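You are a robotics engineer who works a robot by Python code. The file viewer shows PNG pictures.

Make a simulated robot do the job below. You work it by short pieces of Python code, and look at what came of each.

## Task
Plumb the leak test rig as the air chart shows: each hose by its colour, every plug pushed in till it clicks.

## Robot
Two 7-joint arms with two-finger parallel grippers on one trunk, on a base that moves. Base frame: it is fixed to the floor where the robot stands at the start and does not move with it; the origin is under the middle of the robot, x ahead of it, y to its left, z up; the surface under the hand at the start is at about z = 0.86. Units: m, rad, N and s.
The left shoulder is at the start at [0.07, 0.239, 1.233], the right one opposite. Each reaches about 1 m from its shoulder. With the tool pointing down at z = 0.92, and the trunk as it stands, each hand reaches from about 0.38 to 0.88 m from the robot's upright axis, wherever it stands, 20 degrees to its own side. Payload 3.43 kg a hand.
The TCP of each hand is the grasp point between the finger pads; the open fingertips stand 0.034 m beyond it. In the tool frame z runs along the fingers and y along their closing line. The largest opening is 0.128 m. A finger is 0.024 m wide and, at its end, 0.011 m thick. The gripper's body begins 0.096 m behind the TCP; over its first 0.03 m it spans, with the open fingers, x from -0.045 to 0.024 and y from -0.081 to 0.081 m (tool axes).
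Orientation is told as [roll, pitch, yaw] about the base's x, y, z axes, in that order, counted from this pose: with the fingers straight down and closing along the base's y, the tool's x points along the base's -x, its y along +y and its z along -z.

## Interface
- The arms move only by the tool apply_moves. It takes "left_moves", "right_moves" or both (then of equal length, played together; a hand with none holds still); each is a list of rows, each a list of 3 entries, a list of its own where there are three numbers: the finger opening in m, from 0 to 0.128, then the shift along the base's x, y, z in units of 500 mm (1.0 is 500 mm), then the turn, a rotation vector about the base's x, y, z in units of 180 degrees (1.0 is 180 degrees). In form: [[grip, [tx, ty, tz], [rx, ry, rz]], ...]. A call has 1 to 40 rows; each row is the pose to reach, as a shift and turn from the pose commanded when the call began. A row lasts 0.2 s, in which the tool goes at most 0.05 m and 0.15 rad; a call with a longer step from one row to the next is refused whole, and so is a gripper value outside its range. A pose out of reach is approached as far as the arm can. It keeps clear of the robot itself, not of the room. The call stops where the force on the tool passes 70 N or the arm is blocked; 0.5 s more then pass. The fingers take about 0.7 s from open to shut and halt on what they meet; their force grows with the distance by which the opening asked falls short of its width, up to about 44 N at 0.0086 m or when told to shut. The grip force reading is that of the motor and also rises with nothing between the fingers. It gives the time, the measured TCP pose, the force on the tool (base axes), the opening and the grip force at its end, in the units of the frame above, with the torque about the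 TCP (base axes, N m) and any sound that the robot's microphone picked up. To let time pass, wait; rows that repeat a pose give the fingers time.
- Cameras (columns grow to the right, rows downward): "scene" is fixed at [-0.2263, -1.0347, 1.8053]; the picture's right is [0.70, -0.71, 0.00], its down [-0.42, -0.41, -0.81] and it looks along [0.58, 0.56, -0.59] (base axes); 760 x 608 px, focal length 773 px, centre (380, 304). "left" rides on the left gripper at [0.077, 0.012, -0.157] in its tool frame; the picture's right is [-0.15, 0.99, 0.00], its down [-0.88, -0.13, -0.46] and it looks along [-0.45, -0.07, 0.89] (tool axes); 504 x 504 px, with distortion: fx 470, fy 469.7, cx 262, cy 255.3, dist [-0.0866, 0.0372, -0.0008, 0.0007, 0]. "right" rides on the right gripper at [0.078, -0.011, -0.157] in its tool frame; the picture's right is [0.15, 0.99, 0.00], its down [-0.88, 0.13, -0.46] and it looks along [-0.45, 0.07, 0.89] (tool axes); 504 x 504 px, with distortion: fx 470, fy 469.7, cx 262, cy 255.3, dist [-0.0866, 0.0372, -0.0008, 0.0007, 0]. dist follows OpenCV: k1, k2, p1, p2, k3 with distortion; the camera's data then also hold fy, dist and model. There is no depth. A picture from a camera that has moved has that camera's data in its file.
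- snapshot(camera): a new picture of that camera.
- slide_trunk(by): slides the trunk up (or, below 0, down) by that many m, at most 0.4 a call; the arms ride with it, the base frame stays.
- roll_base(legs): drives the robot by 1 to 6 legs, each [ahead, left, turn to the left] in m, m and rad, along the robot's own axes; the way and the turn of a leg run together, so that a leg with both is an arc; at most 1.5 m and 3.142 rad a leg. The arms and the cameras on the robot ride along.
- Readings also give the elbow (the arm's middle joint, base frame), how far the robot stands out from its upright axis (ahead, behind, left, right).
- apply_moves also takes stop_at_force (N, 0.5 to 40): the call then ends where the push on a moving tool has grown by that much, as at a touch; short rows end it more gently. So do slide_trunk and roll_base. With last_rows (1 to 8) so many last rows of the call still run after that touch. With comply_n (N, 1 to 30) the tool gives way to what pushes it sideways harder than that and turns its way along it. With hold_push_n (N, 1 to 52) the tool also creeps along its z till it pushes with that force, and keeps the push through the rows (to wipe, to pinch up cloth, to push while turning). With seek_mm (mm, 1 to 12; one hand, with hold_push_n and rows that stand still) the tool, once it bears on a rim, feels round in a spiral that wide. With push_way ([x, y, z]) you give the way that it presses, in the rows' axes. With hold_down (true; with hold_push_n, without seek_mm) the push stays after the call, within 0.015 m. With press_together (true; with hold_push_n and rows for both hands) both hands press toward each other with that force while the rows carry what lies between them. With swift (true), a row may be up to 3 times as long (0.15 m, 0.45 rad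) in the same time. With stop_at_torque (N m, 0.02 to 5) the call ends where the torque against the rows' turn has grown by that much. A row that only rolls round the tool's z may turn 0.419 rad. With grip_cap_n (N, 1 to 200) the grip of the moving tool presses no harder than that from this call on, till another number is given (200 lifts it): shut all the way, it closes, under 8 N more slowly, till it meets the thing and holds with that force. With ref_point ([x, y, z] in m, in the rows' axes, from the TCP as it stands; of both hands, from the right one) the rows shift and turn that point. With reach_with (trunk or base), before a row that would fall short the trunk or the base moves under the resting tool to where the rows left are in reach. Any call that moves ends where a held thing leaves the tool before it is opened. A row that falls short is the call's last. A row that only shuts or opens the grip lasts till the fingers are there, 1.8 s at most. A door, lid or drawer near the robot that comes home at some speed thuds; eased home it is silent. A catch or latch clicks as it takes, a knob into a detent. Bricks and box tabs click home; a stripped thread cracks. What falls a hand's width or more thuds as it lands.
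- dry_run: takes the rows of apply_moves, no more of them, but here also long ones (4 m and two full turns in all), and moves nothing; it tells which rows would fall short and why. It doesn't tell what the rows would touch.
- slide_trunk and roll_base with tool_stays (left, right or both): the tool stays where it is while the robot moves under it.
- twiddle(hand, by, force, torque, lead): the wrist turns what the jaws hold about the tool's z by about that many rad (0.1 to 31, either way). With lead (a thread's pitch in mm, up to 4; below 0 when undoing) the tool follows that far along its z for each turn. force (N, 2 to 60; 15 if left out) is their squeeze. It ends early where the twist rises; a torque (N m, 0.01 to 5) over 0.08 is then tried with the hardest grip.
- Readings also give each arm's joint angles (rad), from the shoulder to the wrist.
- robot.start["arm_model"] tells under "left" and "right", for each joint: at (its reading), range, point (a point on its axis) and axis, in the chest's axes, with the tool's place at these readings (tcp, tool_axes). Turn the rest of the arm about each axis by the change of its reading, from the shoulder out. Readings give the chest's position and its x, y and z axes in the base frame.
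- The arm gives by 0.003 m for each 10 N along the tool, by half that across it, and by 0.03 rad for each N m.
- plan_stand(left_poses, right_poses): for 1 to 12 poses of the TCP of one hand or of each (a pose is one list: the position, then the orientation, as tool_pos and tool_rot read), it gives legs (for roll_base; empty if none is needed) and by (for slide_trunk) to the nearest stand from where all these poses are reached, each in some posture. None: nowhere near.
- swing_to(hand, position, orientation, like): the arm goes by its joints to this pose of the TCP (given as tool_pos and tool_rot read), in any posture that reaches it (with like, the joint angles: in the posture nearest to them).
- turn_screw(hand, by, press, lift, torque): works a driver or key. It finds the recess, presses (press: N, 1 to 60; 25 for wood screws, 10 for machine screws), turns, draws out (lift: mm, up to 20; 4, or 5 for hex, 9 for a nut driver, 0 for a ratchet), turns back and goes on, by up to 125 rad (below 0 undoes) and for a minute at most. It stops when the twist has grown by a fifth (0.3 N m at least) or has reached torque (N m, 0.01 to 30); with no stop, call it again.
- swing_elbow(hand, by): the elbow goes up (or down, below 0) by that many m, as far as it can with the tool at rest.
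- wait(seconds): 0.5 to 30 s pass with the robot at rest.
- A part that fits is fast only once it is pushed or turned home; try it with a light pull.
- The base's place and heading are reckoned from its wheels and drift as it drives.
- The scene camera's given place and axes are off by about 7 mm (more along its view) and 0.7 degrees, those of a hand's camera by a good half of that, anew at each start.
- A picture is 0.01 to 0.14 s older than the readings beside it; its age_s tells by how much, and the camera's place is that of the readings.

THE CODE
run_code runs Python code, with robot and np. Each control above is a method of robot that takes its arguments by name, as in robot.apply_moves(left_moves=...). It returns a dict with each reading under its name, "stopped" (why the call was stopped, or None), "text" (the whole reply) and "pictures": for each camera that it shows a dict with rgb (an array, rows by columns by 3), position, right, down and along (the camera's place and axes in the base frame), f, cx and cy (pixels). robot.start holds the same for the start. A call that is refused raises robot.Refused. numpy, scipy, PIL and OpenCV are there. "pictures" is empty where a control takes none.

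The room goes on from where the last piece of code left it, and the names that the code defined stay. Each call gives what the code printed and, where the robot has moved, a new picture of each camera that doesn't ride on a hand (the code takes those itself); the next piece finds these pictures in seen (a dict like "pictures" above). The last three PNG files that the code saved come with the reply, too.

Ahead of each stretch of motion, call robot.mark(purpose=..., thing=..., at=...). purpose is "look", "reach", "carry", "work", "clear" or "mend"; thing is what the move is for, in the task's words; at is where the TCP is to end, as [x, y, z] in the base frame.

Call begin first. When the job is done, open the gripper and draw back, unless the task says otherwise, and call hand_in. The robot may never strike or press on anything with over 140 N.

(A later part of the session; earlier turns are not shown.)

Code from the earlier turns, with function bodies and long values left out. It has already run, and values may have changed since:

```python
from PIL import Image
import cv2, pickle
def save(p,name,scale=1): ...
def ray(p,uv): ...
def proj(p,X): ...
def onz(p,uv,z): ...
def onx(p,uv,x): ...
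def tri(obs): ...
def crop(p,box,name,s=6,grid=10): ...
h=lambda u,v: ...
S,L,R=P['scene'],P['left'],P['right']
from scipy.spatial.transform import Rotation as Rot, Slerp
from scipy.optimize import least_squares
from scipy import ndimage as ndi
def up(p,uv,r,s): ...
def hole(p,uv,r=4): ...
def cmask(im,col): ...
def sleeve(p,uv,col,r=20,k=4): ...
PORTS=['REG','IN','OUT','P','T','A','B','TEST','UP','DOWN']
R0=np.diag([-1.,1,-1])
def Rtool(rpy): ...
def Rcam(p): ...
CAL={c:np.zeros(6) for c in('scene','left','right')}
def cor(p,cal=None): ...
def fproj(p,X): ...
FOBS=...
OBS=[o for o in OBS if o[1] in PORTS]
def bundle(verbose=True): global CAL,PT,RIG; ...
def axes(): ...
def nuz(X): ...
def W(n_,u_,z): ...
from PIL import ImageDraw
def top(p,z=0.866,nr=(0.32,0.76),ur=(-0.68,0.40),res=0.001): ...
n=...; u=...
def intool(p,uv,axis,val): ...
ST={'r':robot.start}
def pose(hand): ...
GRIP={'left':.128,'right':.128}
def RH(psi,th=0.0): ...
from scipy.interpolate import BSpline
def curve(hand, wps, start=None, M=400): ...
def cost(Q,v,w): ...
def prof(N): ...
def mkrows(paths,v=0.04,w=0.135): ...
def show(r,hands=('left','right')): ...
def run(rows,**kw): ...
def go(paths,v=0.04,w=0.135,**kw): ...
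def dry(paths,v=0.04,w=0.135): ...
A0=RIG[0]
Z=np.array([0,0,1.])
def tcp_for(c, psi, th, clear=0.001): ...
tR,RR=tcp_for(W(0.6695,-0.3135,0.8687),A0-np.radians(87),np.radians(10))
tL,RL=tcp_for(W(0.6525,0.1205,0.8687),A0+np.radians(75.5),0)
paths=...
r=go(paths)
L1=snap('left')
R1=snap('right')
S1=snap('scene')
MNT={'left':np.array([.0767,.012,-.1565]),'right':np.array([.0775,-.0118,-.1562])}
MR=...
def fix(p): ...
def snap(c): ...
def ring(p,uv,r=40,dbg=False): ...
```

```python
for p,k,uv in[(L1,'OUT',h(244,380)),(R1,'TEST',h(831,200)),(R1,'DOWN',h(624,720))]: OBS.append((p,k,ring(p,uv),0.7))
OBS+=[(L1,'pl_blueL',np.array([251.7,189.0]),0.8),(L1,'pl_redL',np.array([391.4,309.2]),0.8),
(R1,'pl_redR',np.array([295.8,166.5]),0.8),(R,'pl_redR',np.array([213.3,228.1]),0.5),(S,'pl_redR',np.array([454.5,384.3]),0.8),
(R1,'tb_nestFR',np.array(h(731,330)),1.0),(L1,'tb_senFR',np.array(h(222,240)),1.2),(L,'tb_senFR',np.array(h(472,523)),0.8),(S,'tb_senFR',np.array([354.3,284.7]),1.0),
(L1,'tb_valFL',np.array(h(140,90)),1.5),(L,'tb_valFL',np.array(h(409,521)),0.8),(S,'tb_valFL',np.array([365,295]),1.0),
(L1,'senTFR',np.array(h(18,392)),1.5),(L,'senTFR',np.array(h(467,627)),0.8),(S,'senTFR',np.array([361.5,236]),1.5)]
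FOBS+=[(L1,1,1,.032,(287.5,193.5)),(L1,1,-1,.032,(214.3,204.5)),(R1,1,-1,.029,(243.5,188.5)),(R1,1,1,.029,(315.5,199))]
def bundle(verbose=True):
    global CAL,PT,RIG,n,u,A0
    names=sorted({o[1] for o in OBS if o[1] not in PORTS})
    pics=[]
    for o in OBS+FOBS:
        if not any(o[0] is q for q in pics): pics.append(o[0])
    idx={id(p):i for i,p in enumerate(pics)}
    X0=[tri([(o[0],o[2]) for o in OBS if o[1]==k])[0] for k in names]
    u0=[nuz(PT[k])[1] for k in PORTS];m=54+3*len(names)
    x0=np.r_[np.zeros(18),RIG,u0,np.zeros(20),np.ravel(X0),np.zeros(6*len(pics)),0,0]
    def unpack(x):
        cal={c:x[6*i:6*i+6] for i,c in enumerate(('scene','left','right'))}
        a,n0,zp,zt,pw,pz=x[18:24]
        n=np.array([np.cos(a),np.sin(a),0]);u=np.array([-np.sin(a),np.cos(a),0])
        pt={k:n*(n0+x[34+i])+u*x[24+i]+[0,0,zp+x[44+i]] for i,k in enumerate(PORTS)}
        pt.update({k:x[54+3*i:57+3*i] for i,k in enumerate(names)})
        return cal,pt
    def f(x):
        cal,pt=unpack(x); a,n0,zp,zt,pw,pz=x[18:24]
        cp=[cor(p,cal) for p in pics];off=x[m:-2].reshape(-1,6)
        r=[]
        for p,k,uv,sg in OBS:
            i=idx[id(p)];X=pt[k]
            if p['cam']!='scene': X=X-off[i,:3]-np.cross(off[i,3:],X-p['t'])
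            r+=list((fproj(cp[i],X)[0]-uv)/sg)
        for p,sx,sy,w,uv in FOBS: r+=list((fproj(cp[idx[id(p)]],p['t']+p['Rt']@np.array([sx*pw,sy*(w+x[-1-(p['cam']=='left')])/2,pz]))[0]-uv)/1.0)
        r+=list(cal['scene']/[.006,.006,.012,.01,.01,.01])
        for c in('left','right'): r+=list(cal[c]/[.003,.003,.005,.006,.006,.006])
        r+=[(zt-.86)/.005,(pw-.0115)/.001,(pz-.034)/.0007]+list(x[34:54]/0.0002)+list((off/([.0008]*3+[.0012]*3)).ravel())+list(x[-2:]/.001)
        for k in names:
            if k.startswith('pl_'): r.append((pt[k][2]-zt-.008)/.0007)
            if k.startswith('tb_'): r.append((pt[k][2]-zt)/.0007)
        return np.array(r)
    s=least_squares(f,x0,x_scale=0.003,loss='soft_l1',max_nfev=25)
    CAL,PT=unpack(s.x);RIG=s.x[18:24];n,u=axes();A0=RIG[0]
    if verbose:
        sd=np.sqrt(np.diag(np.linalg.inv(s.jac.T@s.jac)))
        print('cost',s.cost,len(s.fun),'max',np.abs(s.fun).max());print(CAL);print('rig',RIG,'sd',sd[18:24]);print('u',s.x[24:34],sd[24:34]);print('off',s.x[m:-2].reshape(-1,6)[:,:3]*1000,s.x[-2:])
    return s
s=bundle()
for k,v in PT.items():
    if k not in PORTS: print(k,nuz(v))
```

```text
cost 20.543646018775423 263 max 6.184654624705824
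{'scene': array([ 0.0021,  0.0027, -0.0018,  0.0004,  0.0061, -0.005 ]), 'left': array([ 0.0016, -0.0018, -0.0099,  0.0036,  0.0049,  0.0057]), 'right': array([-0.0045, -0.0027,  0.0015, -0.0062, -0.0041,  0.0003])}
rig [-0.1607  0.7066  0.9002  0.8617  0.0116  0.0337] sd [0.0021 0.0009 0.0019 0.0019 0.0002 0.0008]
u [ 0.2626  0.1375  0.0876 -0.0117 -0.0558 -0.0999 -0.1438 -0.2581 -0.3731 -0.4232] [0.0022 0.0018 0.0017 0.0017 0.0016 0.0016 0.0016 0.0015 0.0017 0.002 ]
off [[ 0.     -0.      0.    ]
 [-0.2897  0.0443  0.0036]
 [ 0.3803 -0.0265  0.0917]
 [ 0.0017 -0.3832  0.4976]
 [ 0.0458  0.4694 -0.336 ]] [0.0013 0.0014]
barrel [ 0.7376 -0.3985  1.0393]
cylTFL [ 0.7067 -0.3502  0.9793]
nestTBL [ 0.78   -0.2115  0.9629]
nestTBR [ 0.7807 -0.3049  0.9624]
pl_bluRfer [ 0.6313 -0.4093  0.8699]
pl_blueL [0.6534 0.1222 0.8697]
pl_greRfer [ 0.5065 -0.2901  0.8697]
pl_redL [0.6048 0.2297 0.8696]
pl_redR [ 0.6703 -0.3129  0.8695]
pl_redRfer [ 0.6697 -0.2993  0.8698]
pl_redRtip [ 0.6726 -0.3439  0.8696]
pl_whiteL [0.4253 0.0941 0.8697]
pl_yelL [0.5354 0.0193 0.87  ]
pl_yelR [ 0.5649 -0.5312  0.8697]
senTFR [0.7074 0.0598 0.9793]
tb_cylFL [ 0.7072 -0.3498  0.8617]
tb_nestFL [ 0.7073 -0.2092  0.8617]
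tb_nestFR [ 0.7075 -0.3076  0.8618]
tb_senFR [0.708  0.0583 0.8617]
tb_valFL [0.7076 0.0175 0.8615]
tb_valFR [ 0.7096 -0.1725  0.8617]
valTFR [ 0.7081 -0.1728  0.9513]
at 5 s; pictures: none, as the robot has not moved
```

```python
PG=dict(r=0.0075,b=-0.0105,f=0.0105,hx=0.0185,tip=0.0325,rs=0.0035)
def plug_polys(q,c,a,g=PG):
    e1=np.cross(a,Z);e1/=np.linalg.norm(e1);e2=np.cross(a,e1)
    t=np.linspace(0,2*np.pi,24,endpoint=False);cir=np.outer(np.cos(t),e1)+np.outer(np.sin(t),e2)
    out=[]
    for part in ([(g['b'],g['r']),(g['f'],g['r'])],[(g['f'],g['r']*1.07),(g['hx'],g['r']*1.07)],[(g['hx'],g['rs']),(g['tip']-.002,g['rs']),(g['tip'],g['rs']*.65)],[(g['b'],.0058),(g['b']-.03,.0068)]):
        uv=fproj(q,np.vstack([c+a*s_+cir*r_ for s_,r_ in part]))
        out.append(uv[cv2.convexHull(uv.astype(np.float32),returnPoints=False).ravel()])
    return out
def sdist(poly,G):
    e=np.roll(poly,-1,0)-poly;nn=np.stack([e[:,1],-e[:,0]],1);nn/=np.linalg.norm(nn,axis=1)[:,None]+1e-12
    if ((poly.mean(0)-poly)*nn).sum()>0: nn=-nn
    return (G@nn.T-(poly*nn).sum(1)).max(1)
def objmap(p,col):
    im=p['rgb'].astype(float)+4;r,g,b=im[...,0],im[...,1],im[...,2]
    lin=lambda x,a,b_:np.clip((x-a)/(b_-a),0,1)
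    br=lin((np.minimum(r,g*1.2)-b)/(r+g+b)*3,-0.05,0.35)*lin(r/g,0.8,1.0)
    if col=='red': m=lin((r-g)/(r+g+b)*3,0.05,1.0)
    if col=='blu': m=lin((b-r)/(r+g+b)*3,0.3,1.15)
    if col=='gre': m=lin((g-r)/(r+g+b)*3,0.15,0.75)
    if col=='yel': m=br
    if col=='whi': m=lin(im.min(-1),115,165)
    return np.maximum.reduce([m,br,lin(im.min(-1),185,215)]),m,br
def dirv(psi,el=0): return np.array([np.cos(psi)*np.cos(el),np.sin(psi)*np.cos(el),np.sin(el)])
def overlay(p,polys,name=None,s=6,pts=(),pad=22):
    al=np.vstack(list(polys)+[np.atleast_2d(x) for x in pts]);x0,y0=(al.min(0)-pad).astype(int);x1,y1=(al.max(0)+pad).astype(int)
    im=crop(p,(int(x0),int(y0),int(x1),int(y1)),'/tmp/_t.bmp',s,10);d=ImageDraw.Draw(im)
    for pl in polys:
        q=(pl-[x0,y0]+.5)*s;d.line([tuple(x) for x in np.vstack([q,q[:1]])],fill=(0,255,255))
    for x in pts:
        q=(np.ravel(x)-[x0,y0]+.5)*s;d.ellipse([q[0]-3,q[1]-3,q[0]+3,q[1]+3],fill=(255,0,255))
    if name: im.save(name)
    return im
def side(ims,name):
    o=Image.new('RGB',(sum(i.width for i in ims),max(i.height for i in ims)));x=0
    for i in ims:o.paste(i,(x,0));x+=i.width
    o.save(name)
def fitplug(p,col,c0,psi0,geom=False):
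    q=cor(p);om=objmap(p,col)[0];om=np.maximum(om,ndi.grey_closing(om,3))
    x=np.r_[c0[:2],psi0]; keys=['r','hx','tip','rs']
    if geom: x=np.r_[x,[PG[k] for k in keys]]
    G_=lambda x:dict(PG,**dict(zip(keys,x[3:])))
    for bl,mg in((6,22),(2.5,10),(0.7,5)):
        pl=plug_polys(q,np.r_[x[:2],c0[2]],dirv(x[2]),G_(x))
        al=np.vstack(pl[:3]);lo=np.clip(al.min(0)-mg,0,None).astype(int);hi=np.minimum(al.max(0)+mg,om.shape[::-1]).astype(int)
        G=np.stack(np.meshgrid(np.arange(lo[0],hi[0]),np.arange(lo[1],hi[1])),-1).reshape(-1,2)
        G=G[(np.minimum.reduce([sdist(a,G) for a in pl[:3]])<mg)&(sdist(pl[3],G)>(1.5*bl if bl>1 else 0))]
        tg=(ndi.gaussian_filter(om,bl) if bl>1 else om)[G[:,1],G[:,0]]
        def f(x):
            pl=plug_polys(q,np.r_[x[:2],c0[2]],dirv(x[2]),G_(x))
            return 1/(1+np.exp(np.clip(np.minimum.reduce([sdist(a,G) for a in pl[:3]])/(bl*.6),-30,30)))-tg
        k=len(x) if bl<1 else 3
        s=least_squares(lambda y:f(np.r_[y,x[k:]]),x[:k],x_scale=np.array([.001,.001,.05]+[.001]*4)[:k],max_nfev=30);x[:k]=s.x
    c=np.r_[x[:2],c0[2]]
    print(col,'nuz',nuz(c),'heading',round(np.degrees(x[2]-A0),1),'rms',round(np.sqrt(np.mean(s.fun**2)),3),x[3:])
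    return c,x[2],overlay(p,plug_polys(q,c,dirv(x[2]),G_(x))[:3])
a=fitplug(L1,'blu',PT['pl_blueL'],A0+np.radians(75),True)
b=fitplug(R1,'red',PT['pl_redR'],A0-np.radians(87),True)
c=fitplug(L1,'red',PT['pl_redL'],A0+np.radians(90),True)
side([a[2],b[2],c[2]],'c1.png')
```

```text
blu nuz [0.6534 0.1234 0.8697] heading 76.1 rms 0.086 [0.007  0.0168 0.0309 0.0036]
red nuz [ 0.6706 -0.314   0.8695] heading -86.6 rms 0.123 [0.0074 0.017  0.0313 0.0036]
red nuz [0.6047 0.2297 0.8696] heading 91.1 rms 0.078 [0.0071 0.018  0.0323 0.0033]
at 5 s; pictures: c1.png
```

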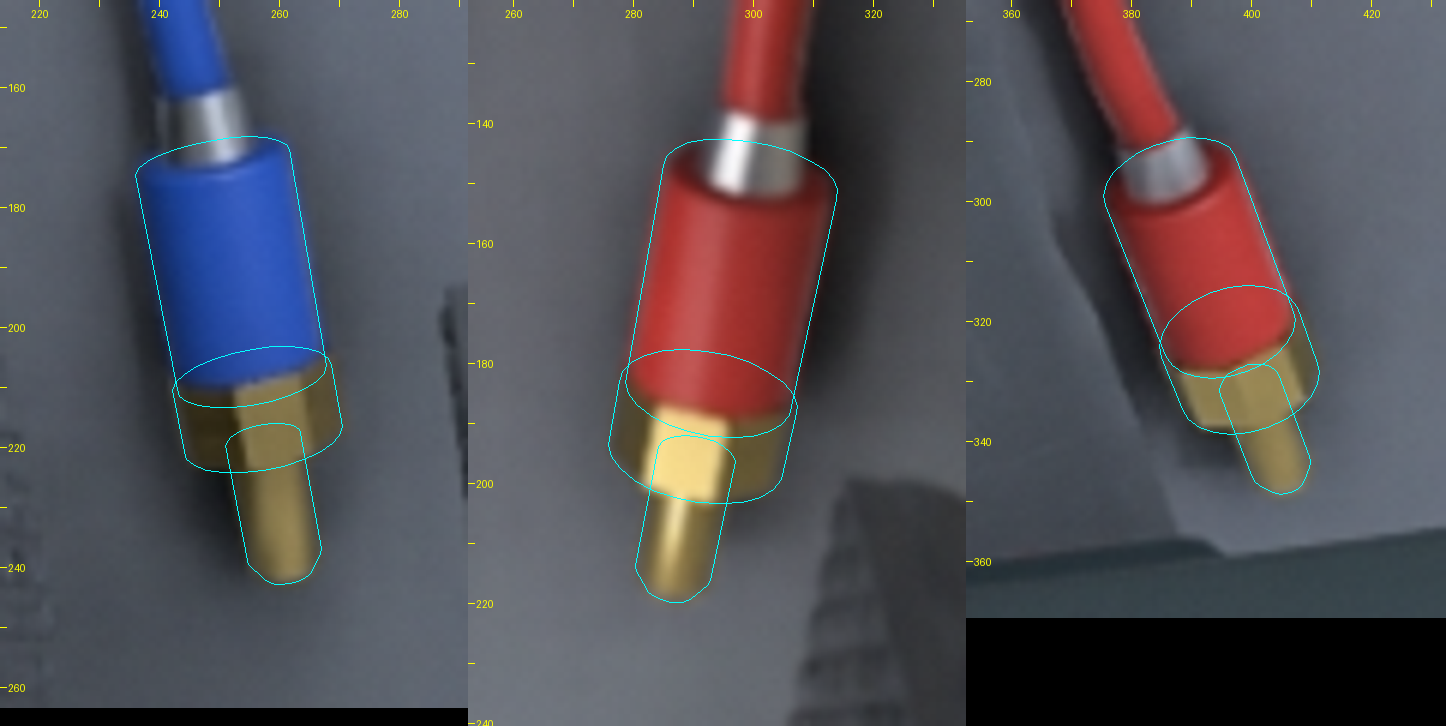

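```python
PG.update(r=0.0071,b=-0.011,f=0.010,hx=0.0175,tip=0.0315,rs=0.0034)
def raw(hand):
    r=ST['r']; return np.array(r[hand+'_tool_pos'],float),Rtool(r[hand+'_tool_rot'])
PIC={}
def snap(c):
    p=dict(robot.snapshot(camera=c)['pictures'][c]);p['cam']=c;p['r']=ST['r']
    if c!='scene': p['t'],p['Rt']=raw(c);fix(p)
    PIC[c]=p
    return p
def pose(hand):
    if hand not in PIC or PIC[hand]['r'] is not ST['r']: snap(hand)
    return PIC[hand]['t'].copy(),PIC[hand]['Rt'].copy()
ZT=0.862
def tcp_for(c,psi,th,clear=0.001,back=0.001):
    c=np.array(c)-back*dirv(psi);c[2]=ZT+0.0073
    d=0.034-(0.0073-clear-0.012*np.sin(th))/np.cos(th)
    Rm=RH(psi,th);return c-Rm@np.array([0,0,d]),Rm
def line(hand,d,N,g=None):
    g=GRIP[hand] if g is None else g
    return {hand+'_moves':[[g,(np.array(d)*(i+1)/N/0.5).tolist(),[0,0,0]] for i in range(N)]}
tL,RL=tcp_for(a[0],a[1],0,0.002,0.0015)
tR,RR=tcp_for(b[0],b[1],np.radians(10),0.003,0.0015)
robot.mark(purpose='reach',thing='blue hose plug (left hand) and red hose plug (right hand)',at=tR.tolist())
r=go({'left':[(tL+Z*0.025,RL,None),(tL,RL,None)],'right':[(tR+Z*0.025,RR,None),(tR,RR,None)]},v=0.015)
r=run(line('right',-Z*0.005,8),stop_at_force=2.5)
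print(r['text'])
for hd in('left','right'):
    p=snap(hd);print(hd,p['traw'],p['tcam']);save(p,hd[0]+'.png',2)
print(tL,tR)
```

```text
t 6.4 stopped: None {"left joints allow a turn about the tool's z of": [2.094, -3.84], "right joints allow a turn about the tool's z of": [0.524, -5.411]}
  left nuz [0.6518 0.1222 0.8983] rot [0.003, -0.001, 1.168] F [ 0.  -0.2  0.4] T [0.02, 0.0, 0.01] w 0.032 0.0
  right nuz [ 0.6696 -0.3063  0.9015] rot [0.006, -0.176, -1.67] F [-0.7 -0.2 -0.1] T [-0.02, -0.02, 0.02] w 0.029 0.0
t 8.1 stopped: None {"right joints allow a turn about the tool's z of": [0.524, -5.411]}
  right nuz [ 0.6703 -0.305   0.8956] rot [0.006, -0.174, -1.67] F [0.3 0.4 0.9] T [-0.04, 0.02, 0.01] w 0.029 0.1
time: 8.1
left_tool_pos: [0.6632, 0.0164, 0.8984]
left_tool_rot: [0.003, -0.001, 1.168]
left_ft_force: [-0.6, 0.0, 0.0]
left_ft_torque: [0.02, 0.02, -0.03]
left_grip_width: 0.032
left_finger_force: 0.0
left_joint angles: [1.531, 0.225, -1.775, 1.372, -1.569, 1.353, -0.822]
left_elbow: [0.4935, 0.3034, 1.2112]
right_tool_pos: [0.6129, -0.4083, 0.8956]
right_tool_rot: [0.006, -0.174, -1.67]
right_ft_force: [0.4, 0.3, 0.9]
right_ft_torque: [-0.04, 0.02, 0.01]
right_grip_width: 0.029
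right_finger_force: 0.1
right_joint angles: [-1.101, 2.501, 0.442, 1.676, 1.824, -0.878, 2.421]
right_elbow: [0.3993, -0.485, 1.3661]
right joints allow a turn about the tool's z of: [0.524, -5.411]
trunk travel left (down, up): [-0.713, 0.227]
robot x, y, heading: [0.0045, 0.0004, -0.001]
stands out: [0.732, 0.299, 0.38, 0.571]
chest position: [0.0063, -0.0004, 1.2335]
chest axes: [[1.0, 0.0, -0.0048], [0.0, 1.0, 0.0011], [0.0048, -0.0011, 1.0]]
left [0.6632 0.0164 0.8984] [0.6647 0.0153 0.8983]
right [ 0.6129 -0.4083  0.8956] [ 0.6115 -0.4092  0.8959]
[0.6642 0.0159 0.898 ] [ 0.6125 -0.4102  0.9006]
at 8 s; pictures: scene, l.png, r.png
```

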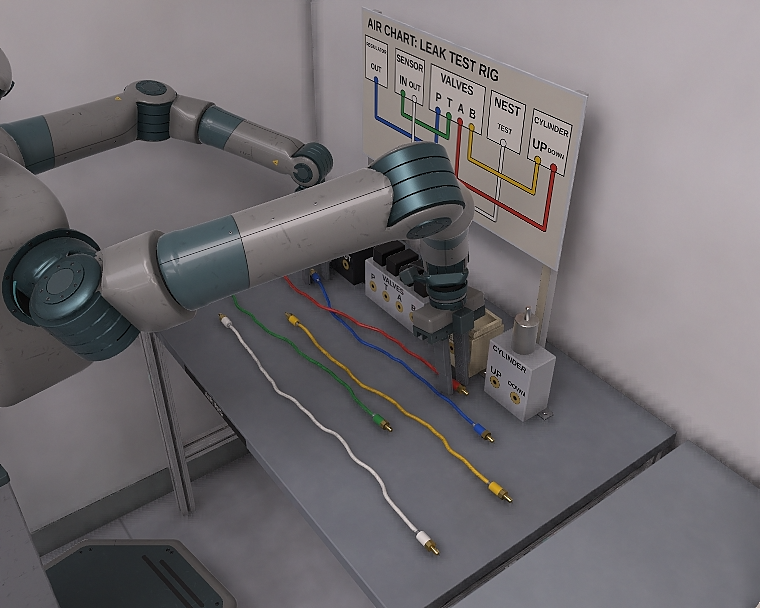

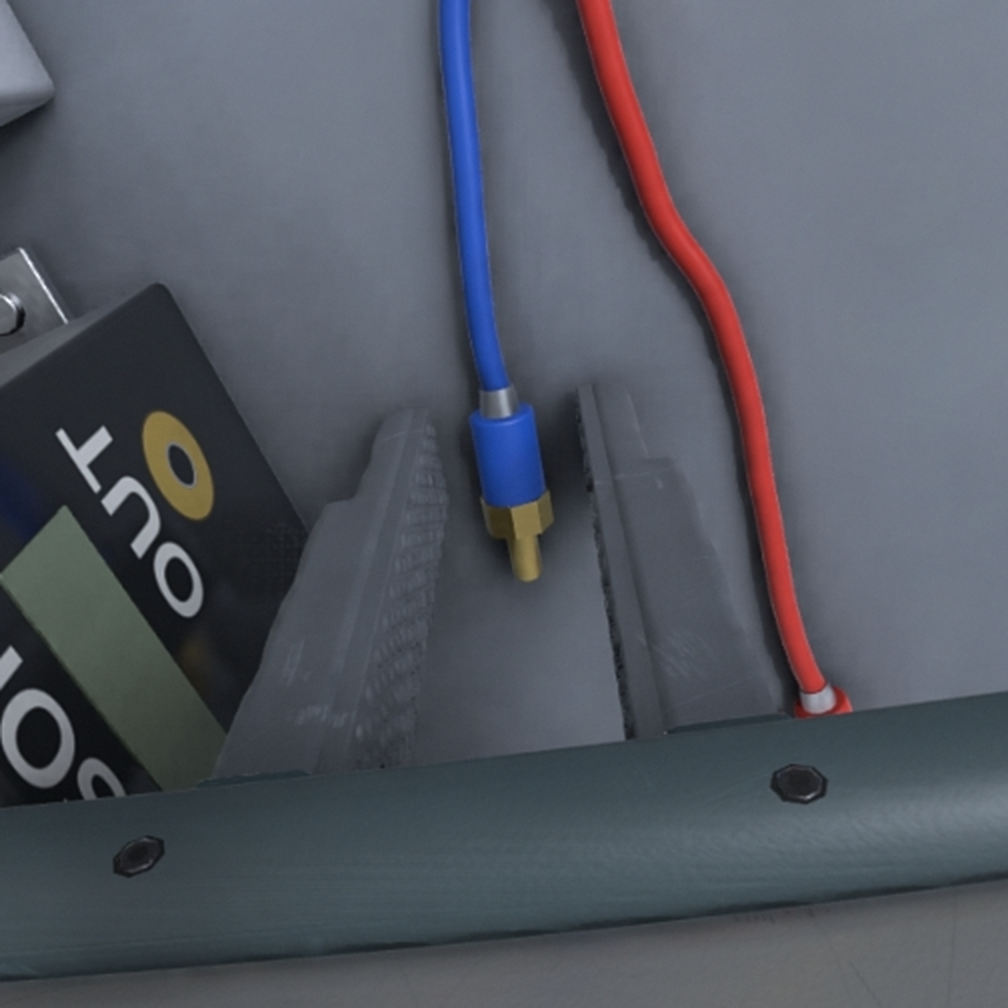

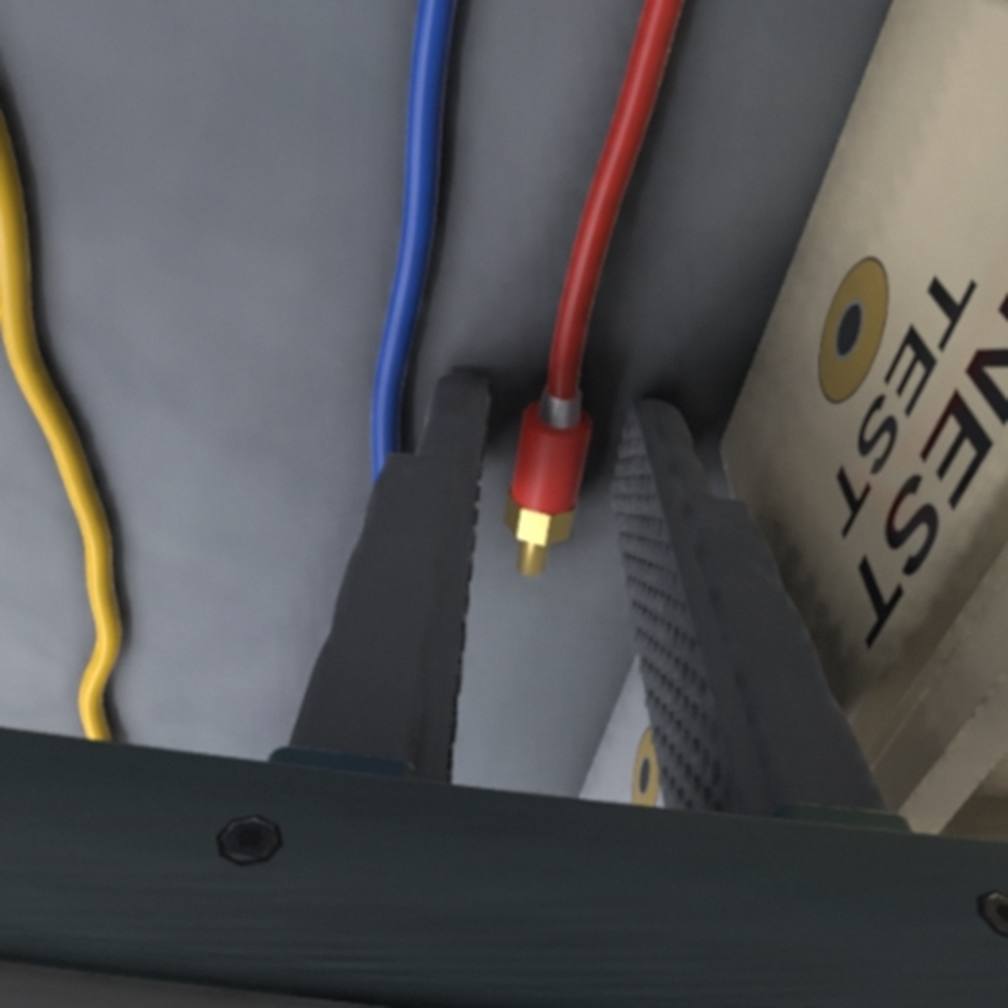

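```python
L2,R2=PIC['left'],PIC['right']
OBS=[o for o in OBS if not(o[1] in('pl_blueL','pl_redR','pl_redL') and (o[0] is L1 or o[0] is R1))]
ims=[]
for p,col,k,ps in[(L1,'blu','pl_blueL',76),(L2,'blu','pl_blueL',76),(L1,'red','pl_redL',91),(R1,'red','pl_redR',-87),(R2,'red','pl_redR',-87)]:
    c_,ps_,im=fitplug(p,col,PT[k],A0+np.radians(ps));ims.append(im)
    OBS.append((p,k,fproj(cor(p),c_-0.0005*dirv(ps_))[0],0.6))
OBS+=[(L2,'OUT',ring(L2,h(178,465),50,True),.7),(R2,'TEST',ring(R2,h(852,330),55,True),.7),(R2,'tb_nestFR',np.array(h(719,452)),1.0),(L2,'tb_senFR',np.array(h(162,282)),1.2),(L2,'tb_valFL',np.array(h(55,91)),1.5)]
s=bundle()
for k in('pl_blueL','pl_redR','tb_nestFR','tb_senFR'): print(k,nuz(PT[k]))
for p,k in((L2,'pl_blueL'),(R2,'pl_redR')): print(p['Rt'].T@(PT[k]-p['t']))
side([ims[1],ims[4]],'c1.png')
```

```text
blu nuz [0.6533 0.1229 0.8697] heading 76.1 rms 0.088 []
blu nuz [0.6531 0.1223 0.8697] heading 76.0 rms 0.093 []
red nuz [0.6047 0.2303 0.8696] heading 91.1 rms 0.081 []
red nuz [ 0.6705 -0.3139  0.8695] heading -86.3 rms 0.132 []
red nuz [ 0.67   -0.3118  0.8695] heading -85.8 rms 0.113 []
ellipse 28.767696380615234 59.99309539794922
ellipse 27.773494720458984 73.02174377441406
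cost 22.036512192197744 289 max 6.198315497082149
{'scene': array([ 0.0016,  0.0028, -0.003 , -0.0001,  0.0064, -0.0046]), 'left': array([ 0.0015, -0.0017, -0.009 ,  0.0047,  0.0053,  0.0059]), 'right': array([-0.0045, -0.0025,  0.0021, -0.0049, -0.0041,  0.0004])}
rig [-0.1609  0.7068  0.899   0.8603  0.0116  0.0339] sd [0.0019 0.0008 0.0016 0.0016 0.0002 0.0007]
u [ 0.2631  0.1379  0.0878 -0.0114 -0.0555 -0.0997 -0.1437 -0.2581 -0.3732 -0.4234] [0.002  0.0016 0.0015 0.0015 0.0014 0.0014 0.0014 0.0014 0.0015 0.0018]
off [[-0.     -0.     -0.    ]
 [-0.2657  0.0723  0.0878]
 [ 0.3874 -0.0672  0.0721]
 [-0.1655 -0.4978  0.4463]
 [-0.0425  0.8413 -0.5413]
 [ 0.0746  0.1718 -0.2004]
 [ 0.0381 -0.3017  0.1153]] [0.001  0.0012]
pl_blueL [0.6532 0.1225 0.8683]
pl_redR [ 0.6704 -0.3128  0.8679]
tb_nestFR [ 0.7075 -0.3078  0.8605]
tb_senFR [0.7079 0.0589 0.8604]
[-0.0006 -0.0003  0.03  ]
[-0.0024  0.      0.0287]
at 8 s; pictures: c1.png
```

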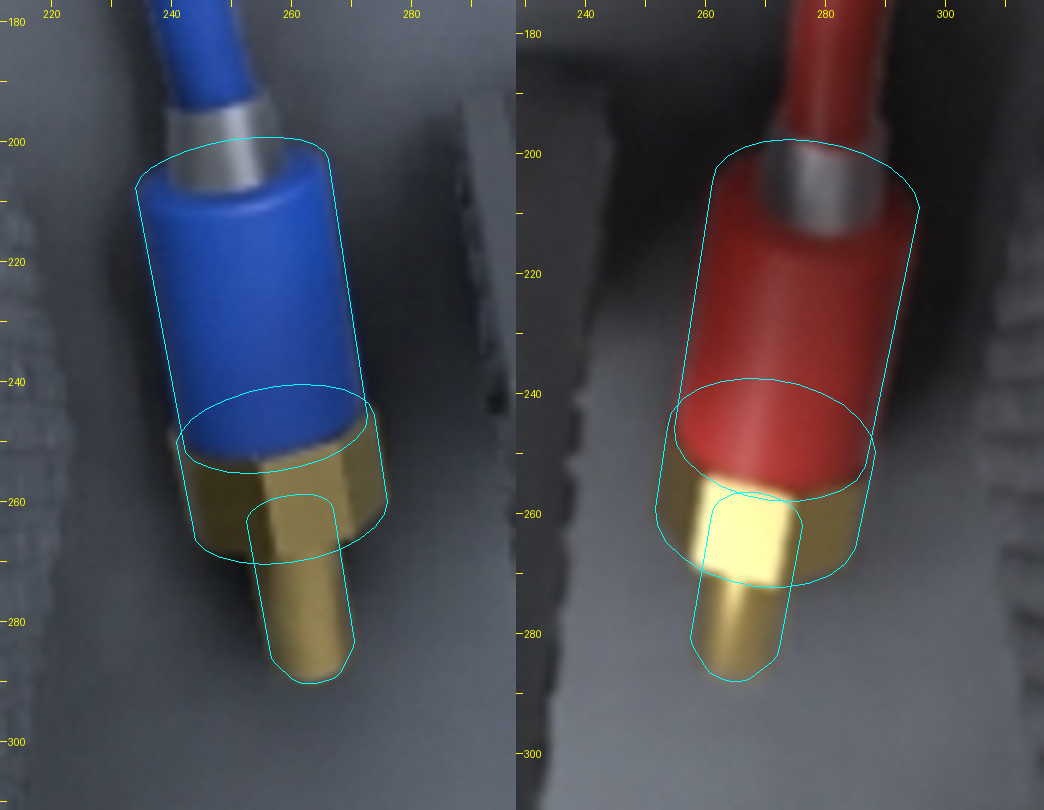

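```python
ZT=0.8598
dz=[0,0,-0.0035/0.5];O=[0,0,0]
r=run({'left_moves':[[0.032,dz,O],[0.022,dz,O],[0,dz,O],[0,dz,O]],'right_moves':[[0.028,O,O],[0.022,O,O],[0,O,O],[0,O,O]]})
L3=snap('left');R3=snap('right')
side([crop(L3,(190,160,330,320),'/tmp/_t.bmp',5),crop(R3,(200,160,340,320),'/tmp/_t.bmp',5)],'c1.png')
```

```text
t 9.8 stopped: None {'left_mean force': [-0.17, 0.06, 0.04], 'right_mean force': [-1.87, 0.49, 4.26], "left joints allow a turn about the tool's z of": [2.094, -3.84], "right joints allow a turn about the tool's z of": [0.524, -5.411]}
  left nuz [0.6517 0.1199 0.8954] rot [-0.002, 0.001, 1.179] F [0.2 0.7 0.9] T [0.02, 0.01, 0.02] w 0.0146 43.9
  right nuz [ 0.6702 -0.3045  0.8961] rot [0.0, -0.173, -1.668] F [-2.6  1.   4.8] T [0.03, 0.06, 0.04] w 0.0131 43.7
at 10 s; pictures: scene, c1.png
```

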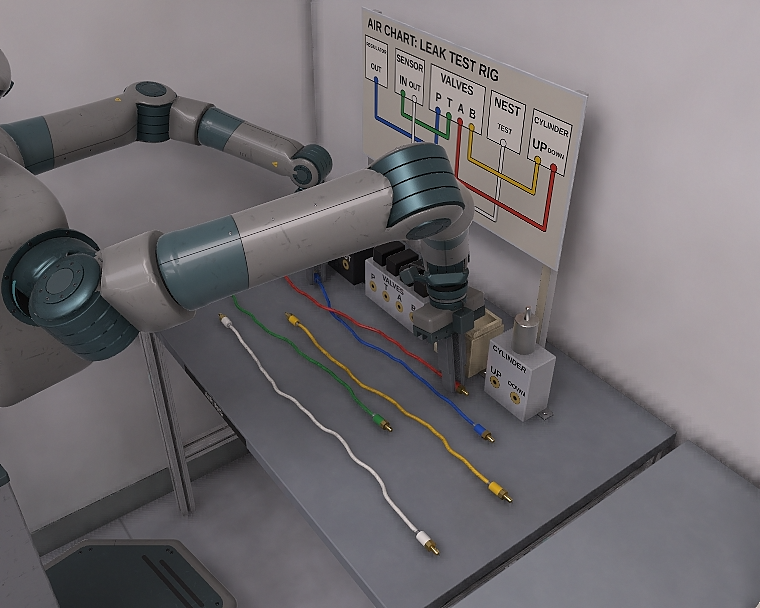

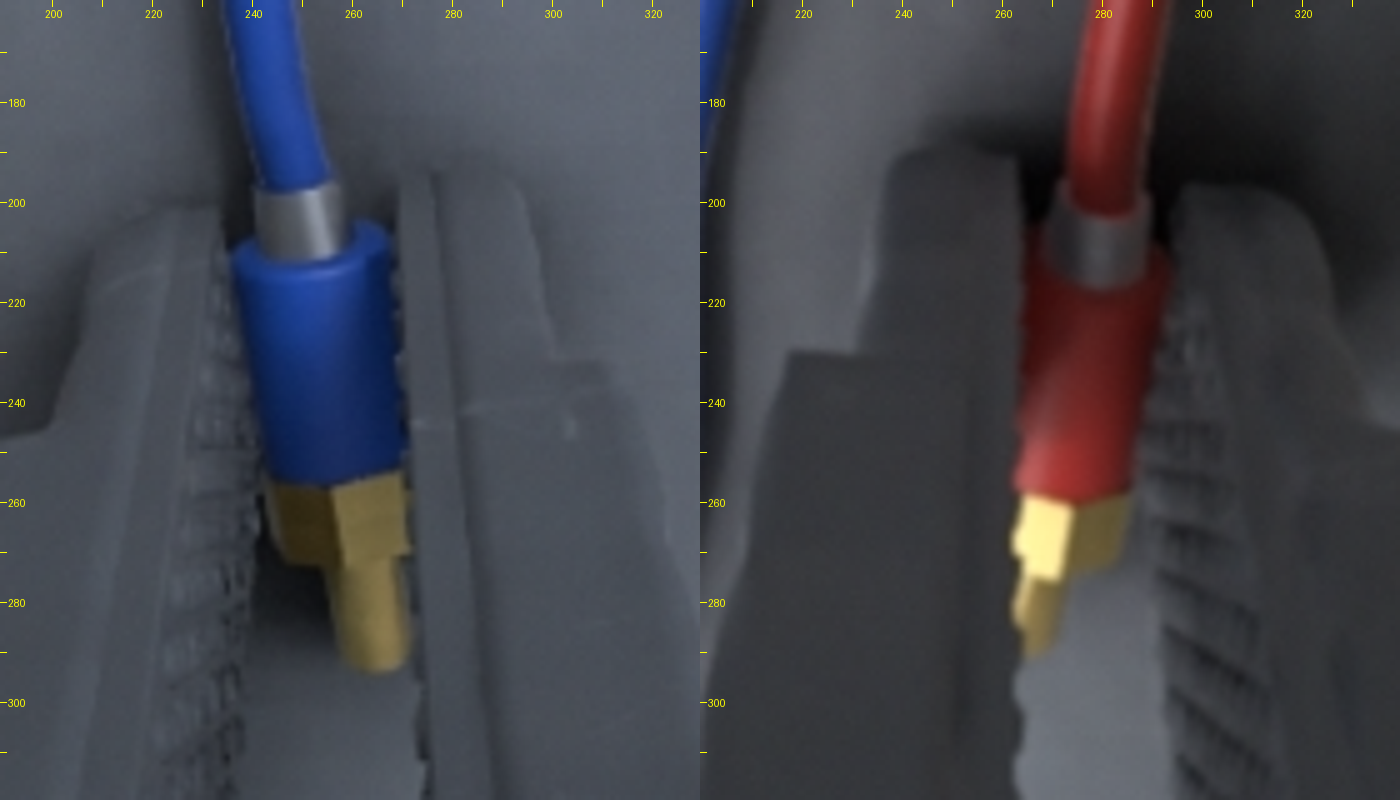

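```python
ZT=0.8602
def toolcam(p):
    q=cor(p);o=dict(q);Rt=p['Rt']
    o['position']=Rt.T@(q['position']-p['t'])
    for k in('right','down','along'):o[k]=Rt.T@q[k]
    return o
def visible(q,G,w):
    K=np.array([[q['f'],0,q['cx']],[0,q['fy'],q['cy']],[0,0,1]])
    xy=cv2.undistortPoints(G.reshape(-1,1,2).astype(float),K,np.array(q['dist']))[:,0]
    d=xy[:,:1]*q['right']+xy[:,1:]*q['down']+q['along'];o=q['position']
    X=o+d*((0.012-o[0])/d[:,0])[:,None]
    return (np.abs(X[:,1])<w/2-0.0006)|(X[:,2]>0.036)
HELD={}
def fithand(hand,col,th,d=None,p=None):
    # plug in the tool frame: x, y and side angle are fitted, depth d and tilt th come from the grasp on the table
    p=p or snap(hand);q=toolcam(p);om=objmap(p,col)[0];om=np.maximum(om,ndi.grey_closing(om,3))
    w=p['r'][hand+'_grip_width']
    if d is None: d=(p['t'][2]-(ZT+0.0073)+0.002*np.sin(th))/np.cos(th)
    ax=lambda x:np.array([-np.cos(th),x[2],np.sin(th)])/np.hypot(1,x[2])
    x=np.array([-0.002,0,0.])
    for bl,mg in((3,12),(0.7,5)):
        pl=plug_polys(q,np.r_[x[:2],d],ax(x))
        al=np.vstack(pl[:3]);lo=(al.min(0)-mg).astype(int);hi=(al.max(0)+mg).astype(int)
        G=np.stack(np.meshgrid(np.arange(lo[0],hi[0]),np.arange(lo[1],hi[1])),-1).reshape(-1,2)
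        G=G[(np.minimum.reduce([sdist(a,G) for a in pl[:3]])<mg)&(sdist(pl[3],G)>0)&visible(q,G,w)]
        tg=om[G[:,1],G[:,0]]
        def f(x):
            pl=plug_polys(q,np.r_[x[:2],d],ax(x))
            return np.r_[1/(1+np.exp(np.clip(np.minimum.reduce([sdist(a,G) for a in pl[:3]])/(bl*.6),-30,30)))-tg,x[1]/0.001,x[2]/0.02]
        x=least_squares(f,x,x_scale=[.001,.001,.03],max_nfev=30).x
    c=np.r_[x[:2],d];a=ax(x)
    HELD[hand]=dict(c=c,a=a,th=th,d=d,col=col,tip=c+a*PG['tip'],pic=p)
    print(hand,col,'in tool',c,a,'tip',HELD[hand]['tip'])
    return overlay(p,plug_polys(q,c,a)[:3])
i1=fithand('left','blu',0,p=L3);i2=fithand('right','red',np.radians(10),p=R3)
def at_port(hand,port,gap):
    H=HELD[hand];Rm=RH(A0,H['th']);return PT[port]-n*gap-Rm@H['tip'],Rm
tL,RL=at_port('left','REG',0.010)
pl_,Rl_=pose('left');pr_,Rr_=pose('right');th=np.radians(10)
endR=W(0.64,-0.54,1.12)
paths={'left':[(pl_+Z*0.035-n*0.008+u*0.01,Rl_,None),(tL-n*0.03-u*0.01+Z*0.005,RH(A0+0.15),None),(tL,RL,None)],
'right':[(pr_+Z*0.13-n*0.025-u*0.01,Rr_,None),(endR,RH(A0-np.radians(60),th),None)]}
dry(paths);side([i1,i2],'c1.png')
```

```text
left blu in tool [-0.0022  0.0001  0.0282] [-1.     -0.0025  0.    ] tip [-0.0337  0.      0.0282]
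right red in tool [-0.0044 -0.0002  0.0289] [-0.9848  0.0055  0.1736] tip [-0.0354 -0.      0.0343]
rows [14, 14] every row is in reach
at 10 s; pictures: scene, c1.png
```

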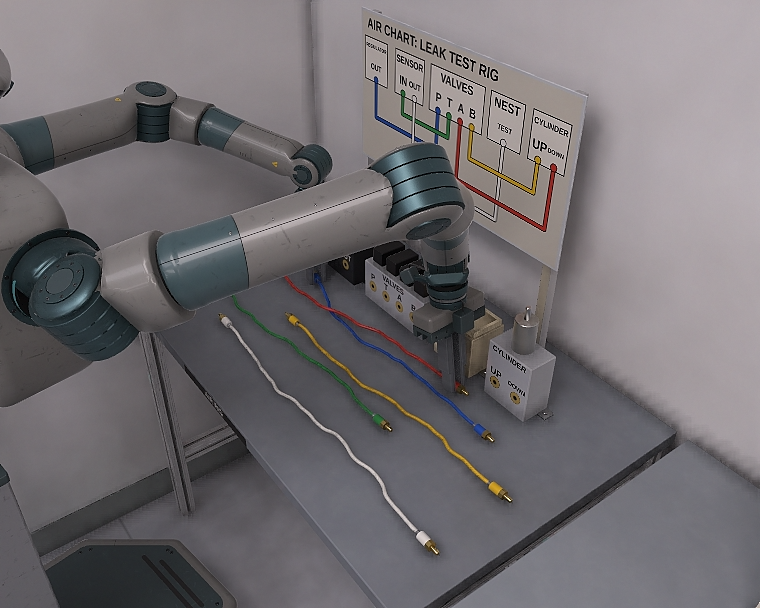

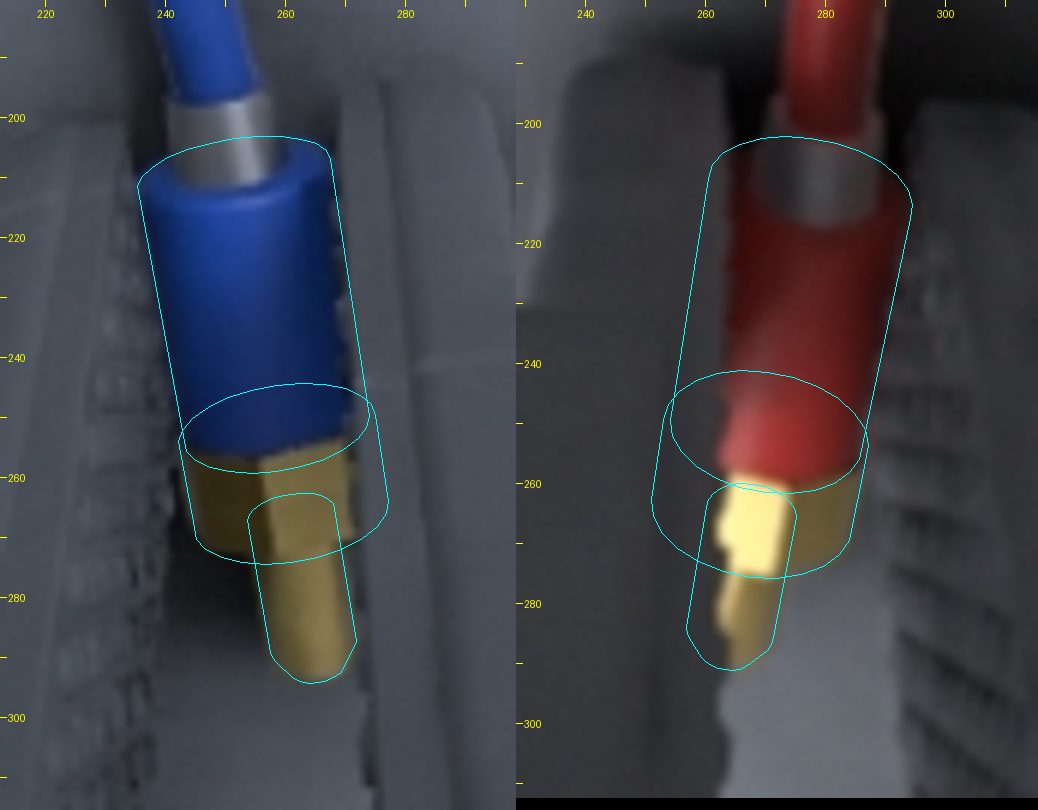

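```python
BOX={'reg':(.707,.79,.218,.308,.952),'knob':(.722,.77,.24,.286,.985),'sensor':(.707,.79,.059,.167,.98),'valves':(.707,.79,-.173,.018,.985),'nest':(.707,.79,-.308,-.209,.963),'cyl':(.707,.79,-.447,-.35,.98),'barrel':(.718,.76,-.419,-.378,1.04),'rod':(.733,.746,-.404,-.392,1.065),'chart':(.81,.9,-.42,.36,1.45)}
def hand_pts(w,hand):
    g=lambda a,b,c:np.stack(np.meshgrid(a,b,c),-1).reshape(-1,3);ls=np.linspace
    pts=[g(ls(-.045,.024,8),ls(-.081,.081,17),[-.096,-.12,-.15]),g([.06,.11],[-.035,.035],[-.145,-.2]),g([-.055,.055],[-.06,.06],[-.2,-.29])]
    for s_ in(-1,1): pts+=[g([-.012,.012],[s_*w/2,s_*(w/2+.011)],[.034,.01]),g([-.013,.013],[s_*w/2,s_*(w/2+.017)],ls(-.096,-.009,6))]
    if hand in HELD: pts.append(HELD[hand]['tip'][None])
    return np.vstack(pts)
def clearance(paths,v=0.04,w=0.135):
    rows=mkrows(paths,v,w);allp={}
    for hd in('left','right'):
        p0,Rs=pose(hd);best={};allp[hd]=[]
        N=len(next(iter(rows.values())))
        for i,(g,t,rv) in enumerate(rows.get(hd+'_moves',[[GRIP[hd],O,O]]*N)):
            X=nuz(p0+np.array(t)*.5+hand_pts(max(g,.014),hd)@(Rot.from_rotvec(np.array(rv)*np.pi).as_matrix()@Rs).T);allp[hd].append(X)
            for k,b in BOX.items():
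                e=np.stack([np.maximum(b[0]-X[:,0],X[:,0]-b[1]),np.maximum(b[2]-X[:,1],X[:,1]-b[3]),X[:,2]-b[4]],1)
                d=(np.linalg.norm(np.maximum(e,0),axis=1)+np.minimum(e.max(1),0)).min()
                if d<best.get(k,(0.03,))[0]: best[k]=(round(float(d),4),i)
        if hd in paths: print(hd,'near',best,'lowest',round(min(X[:,2].min() for X in allp[hd]),4))
    from scipy.spatial.distance import cdist
    print('hands apart',round(min(cdist(a,b).min() for a,b in zip(allp['left'],allp['right'])),3))
clearance(paths,0.03,0.11)
robot.mark(purpose='carry',thing='blue plug to REGULATOR OUT; red hose drawn off the blue one',at=tL.tolist())
r=go(paths,0.03,0.11)
save(snap('left'),'l.png',2);save(snap('right'),'r.png',2);top(snap('scene')).save('top.png')
```

```text
left near {'sensor': (0.0162, 0), 'reg': (0.0102, 15), 'knob': (0.0252, 15)} lowest 0.8661
right near {'nest': (0.0137, 0), 'cyl': (0.0293, 4)} lowest 0.8643
hands apart 0.173
t 14.7 stopped: None {"left joints allow a turn about the tool's z of": [0.524, -5.411], "right joints allow a turn about the tool's z of": [1.92, -4.363], 'the left forearm leant on something, up to 56 N': '', 'hardest press of base, trunk or arm so far': '52 N'}
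  left nuz [0.664  0.2563 0.9286] rot [0.007, -0.001, -0.174] F [ 0.7  0.  -0.2] T [0.0, -0.02, 0.02] w 0.0146 44.0
  right nuz [ 0.6411 -0.5416  1.1211] rot [0.007, -0.173, -1.219] F [-0.2  0.8  0.1] T [-0.02, -0.02, 0.01] w 0.0131 44.3
at 15 s; hardest press of base, trunk or arm so far: 52 N; pictures: scene, l.png, r.png, top.png
```

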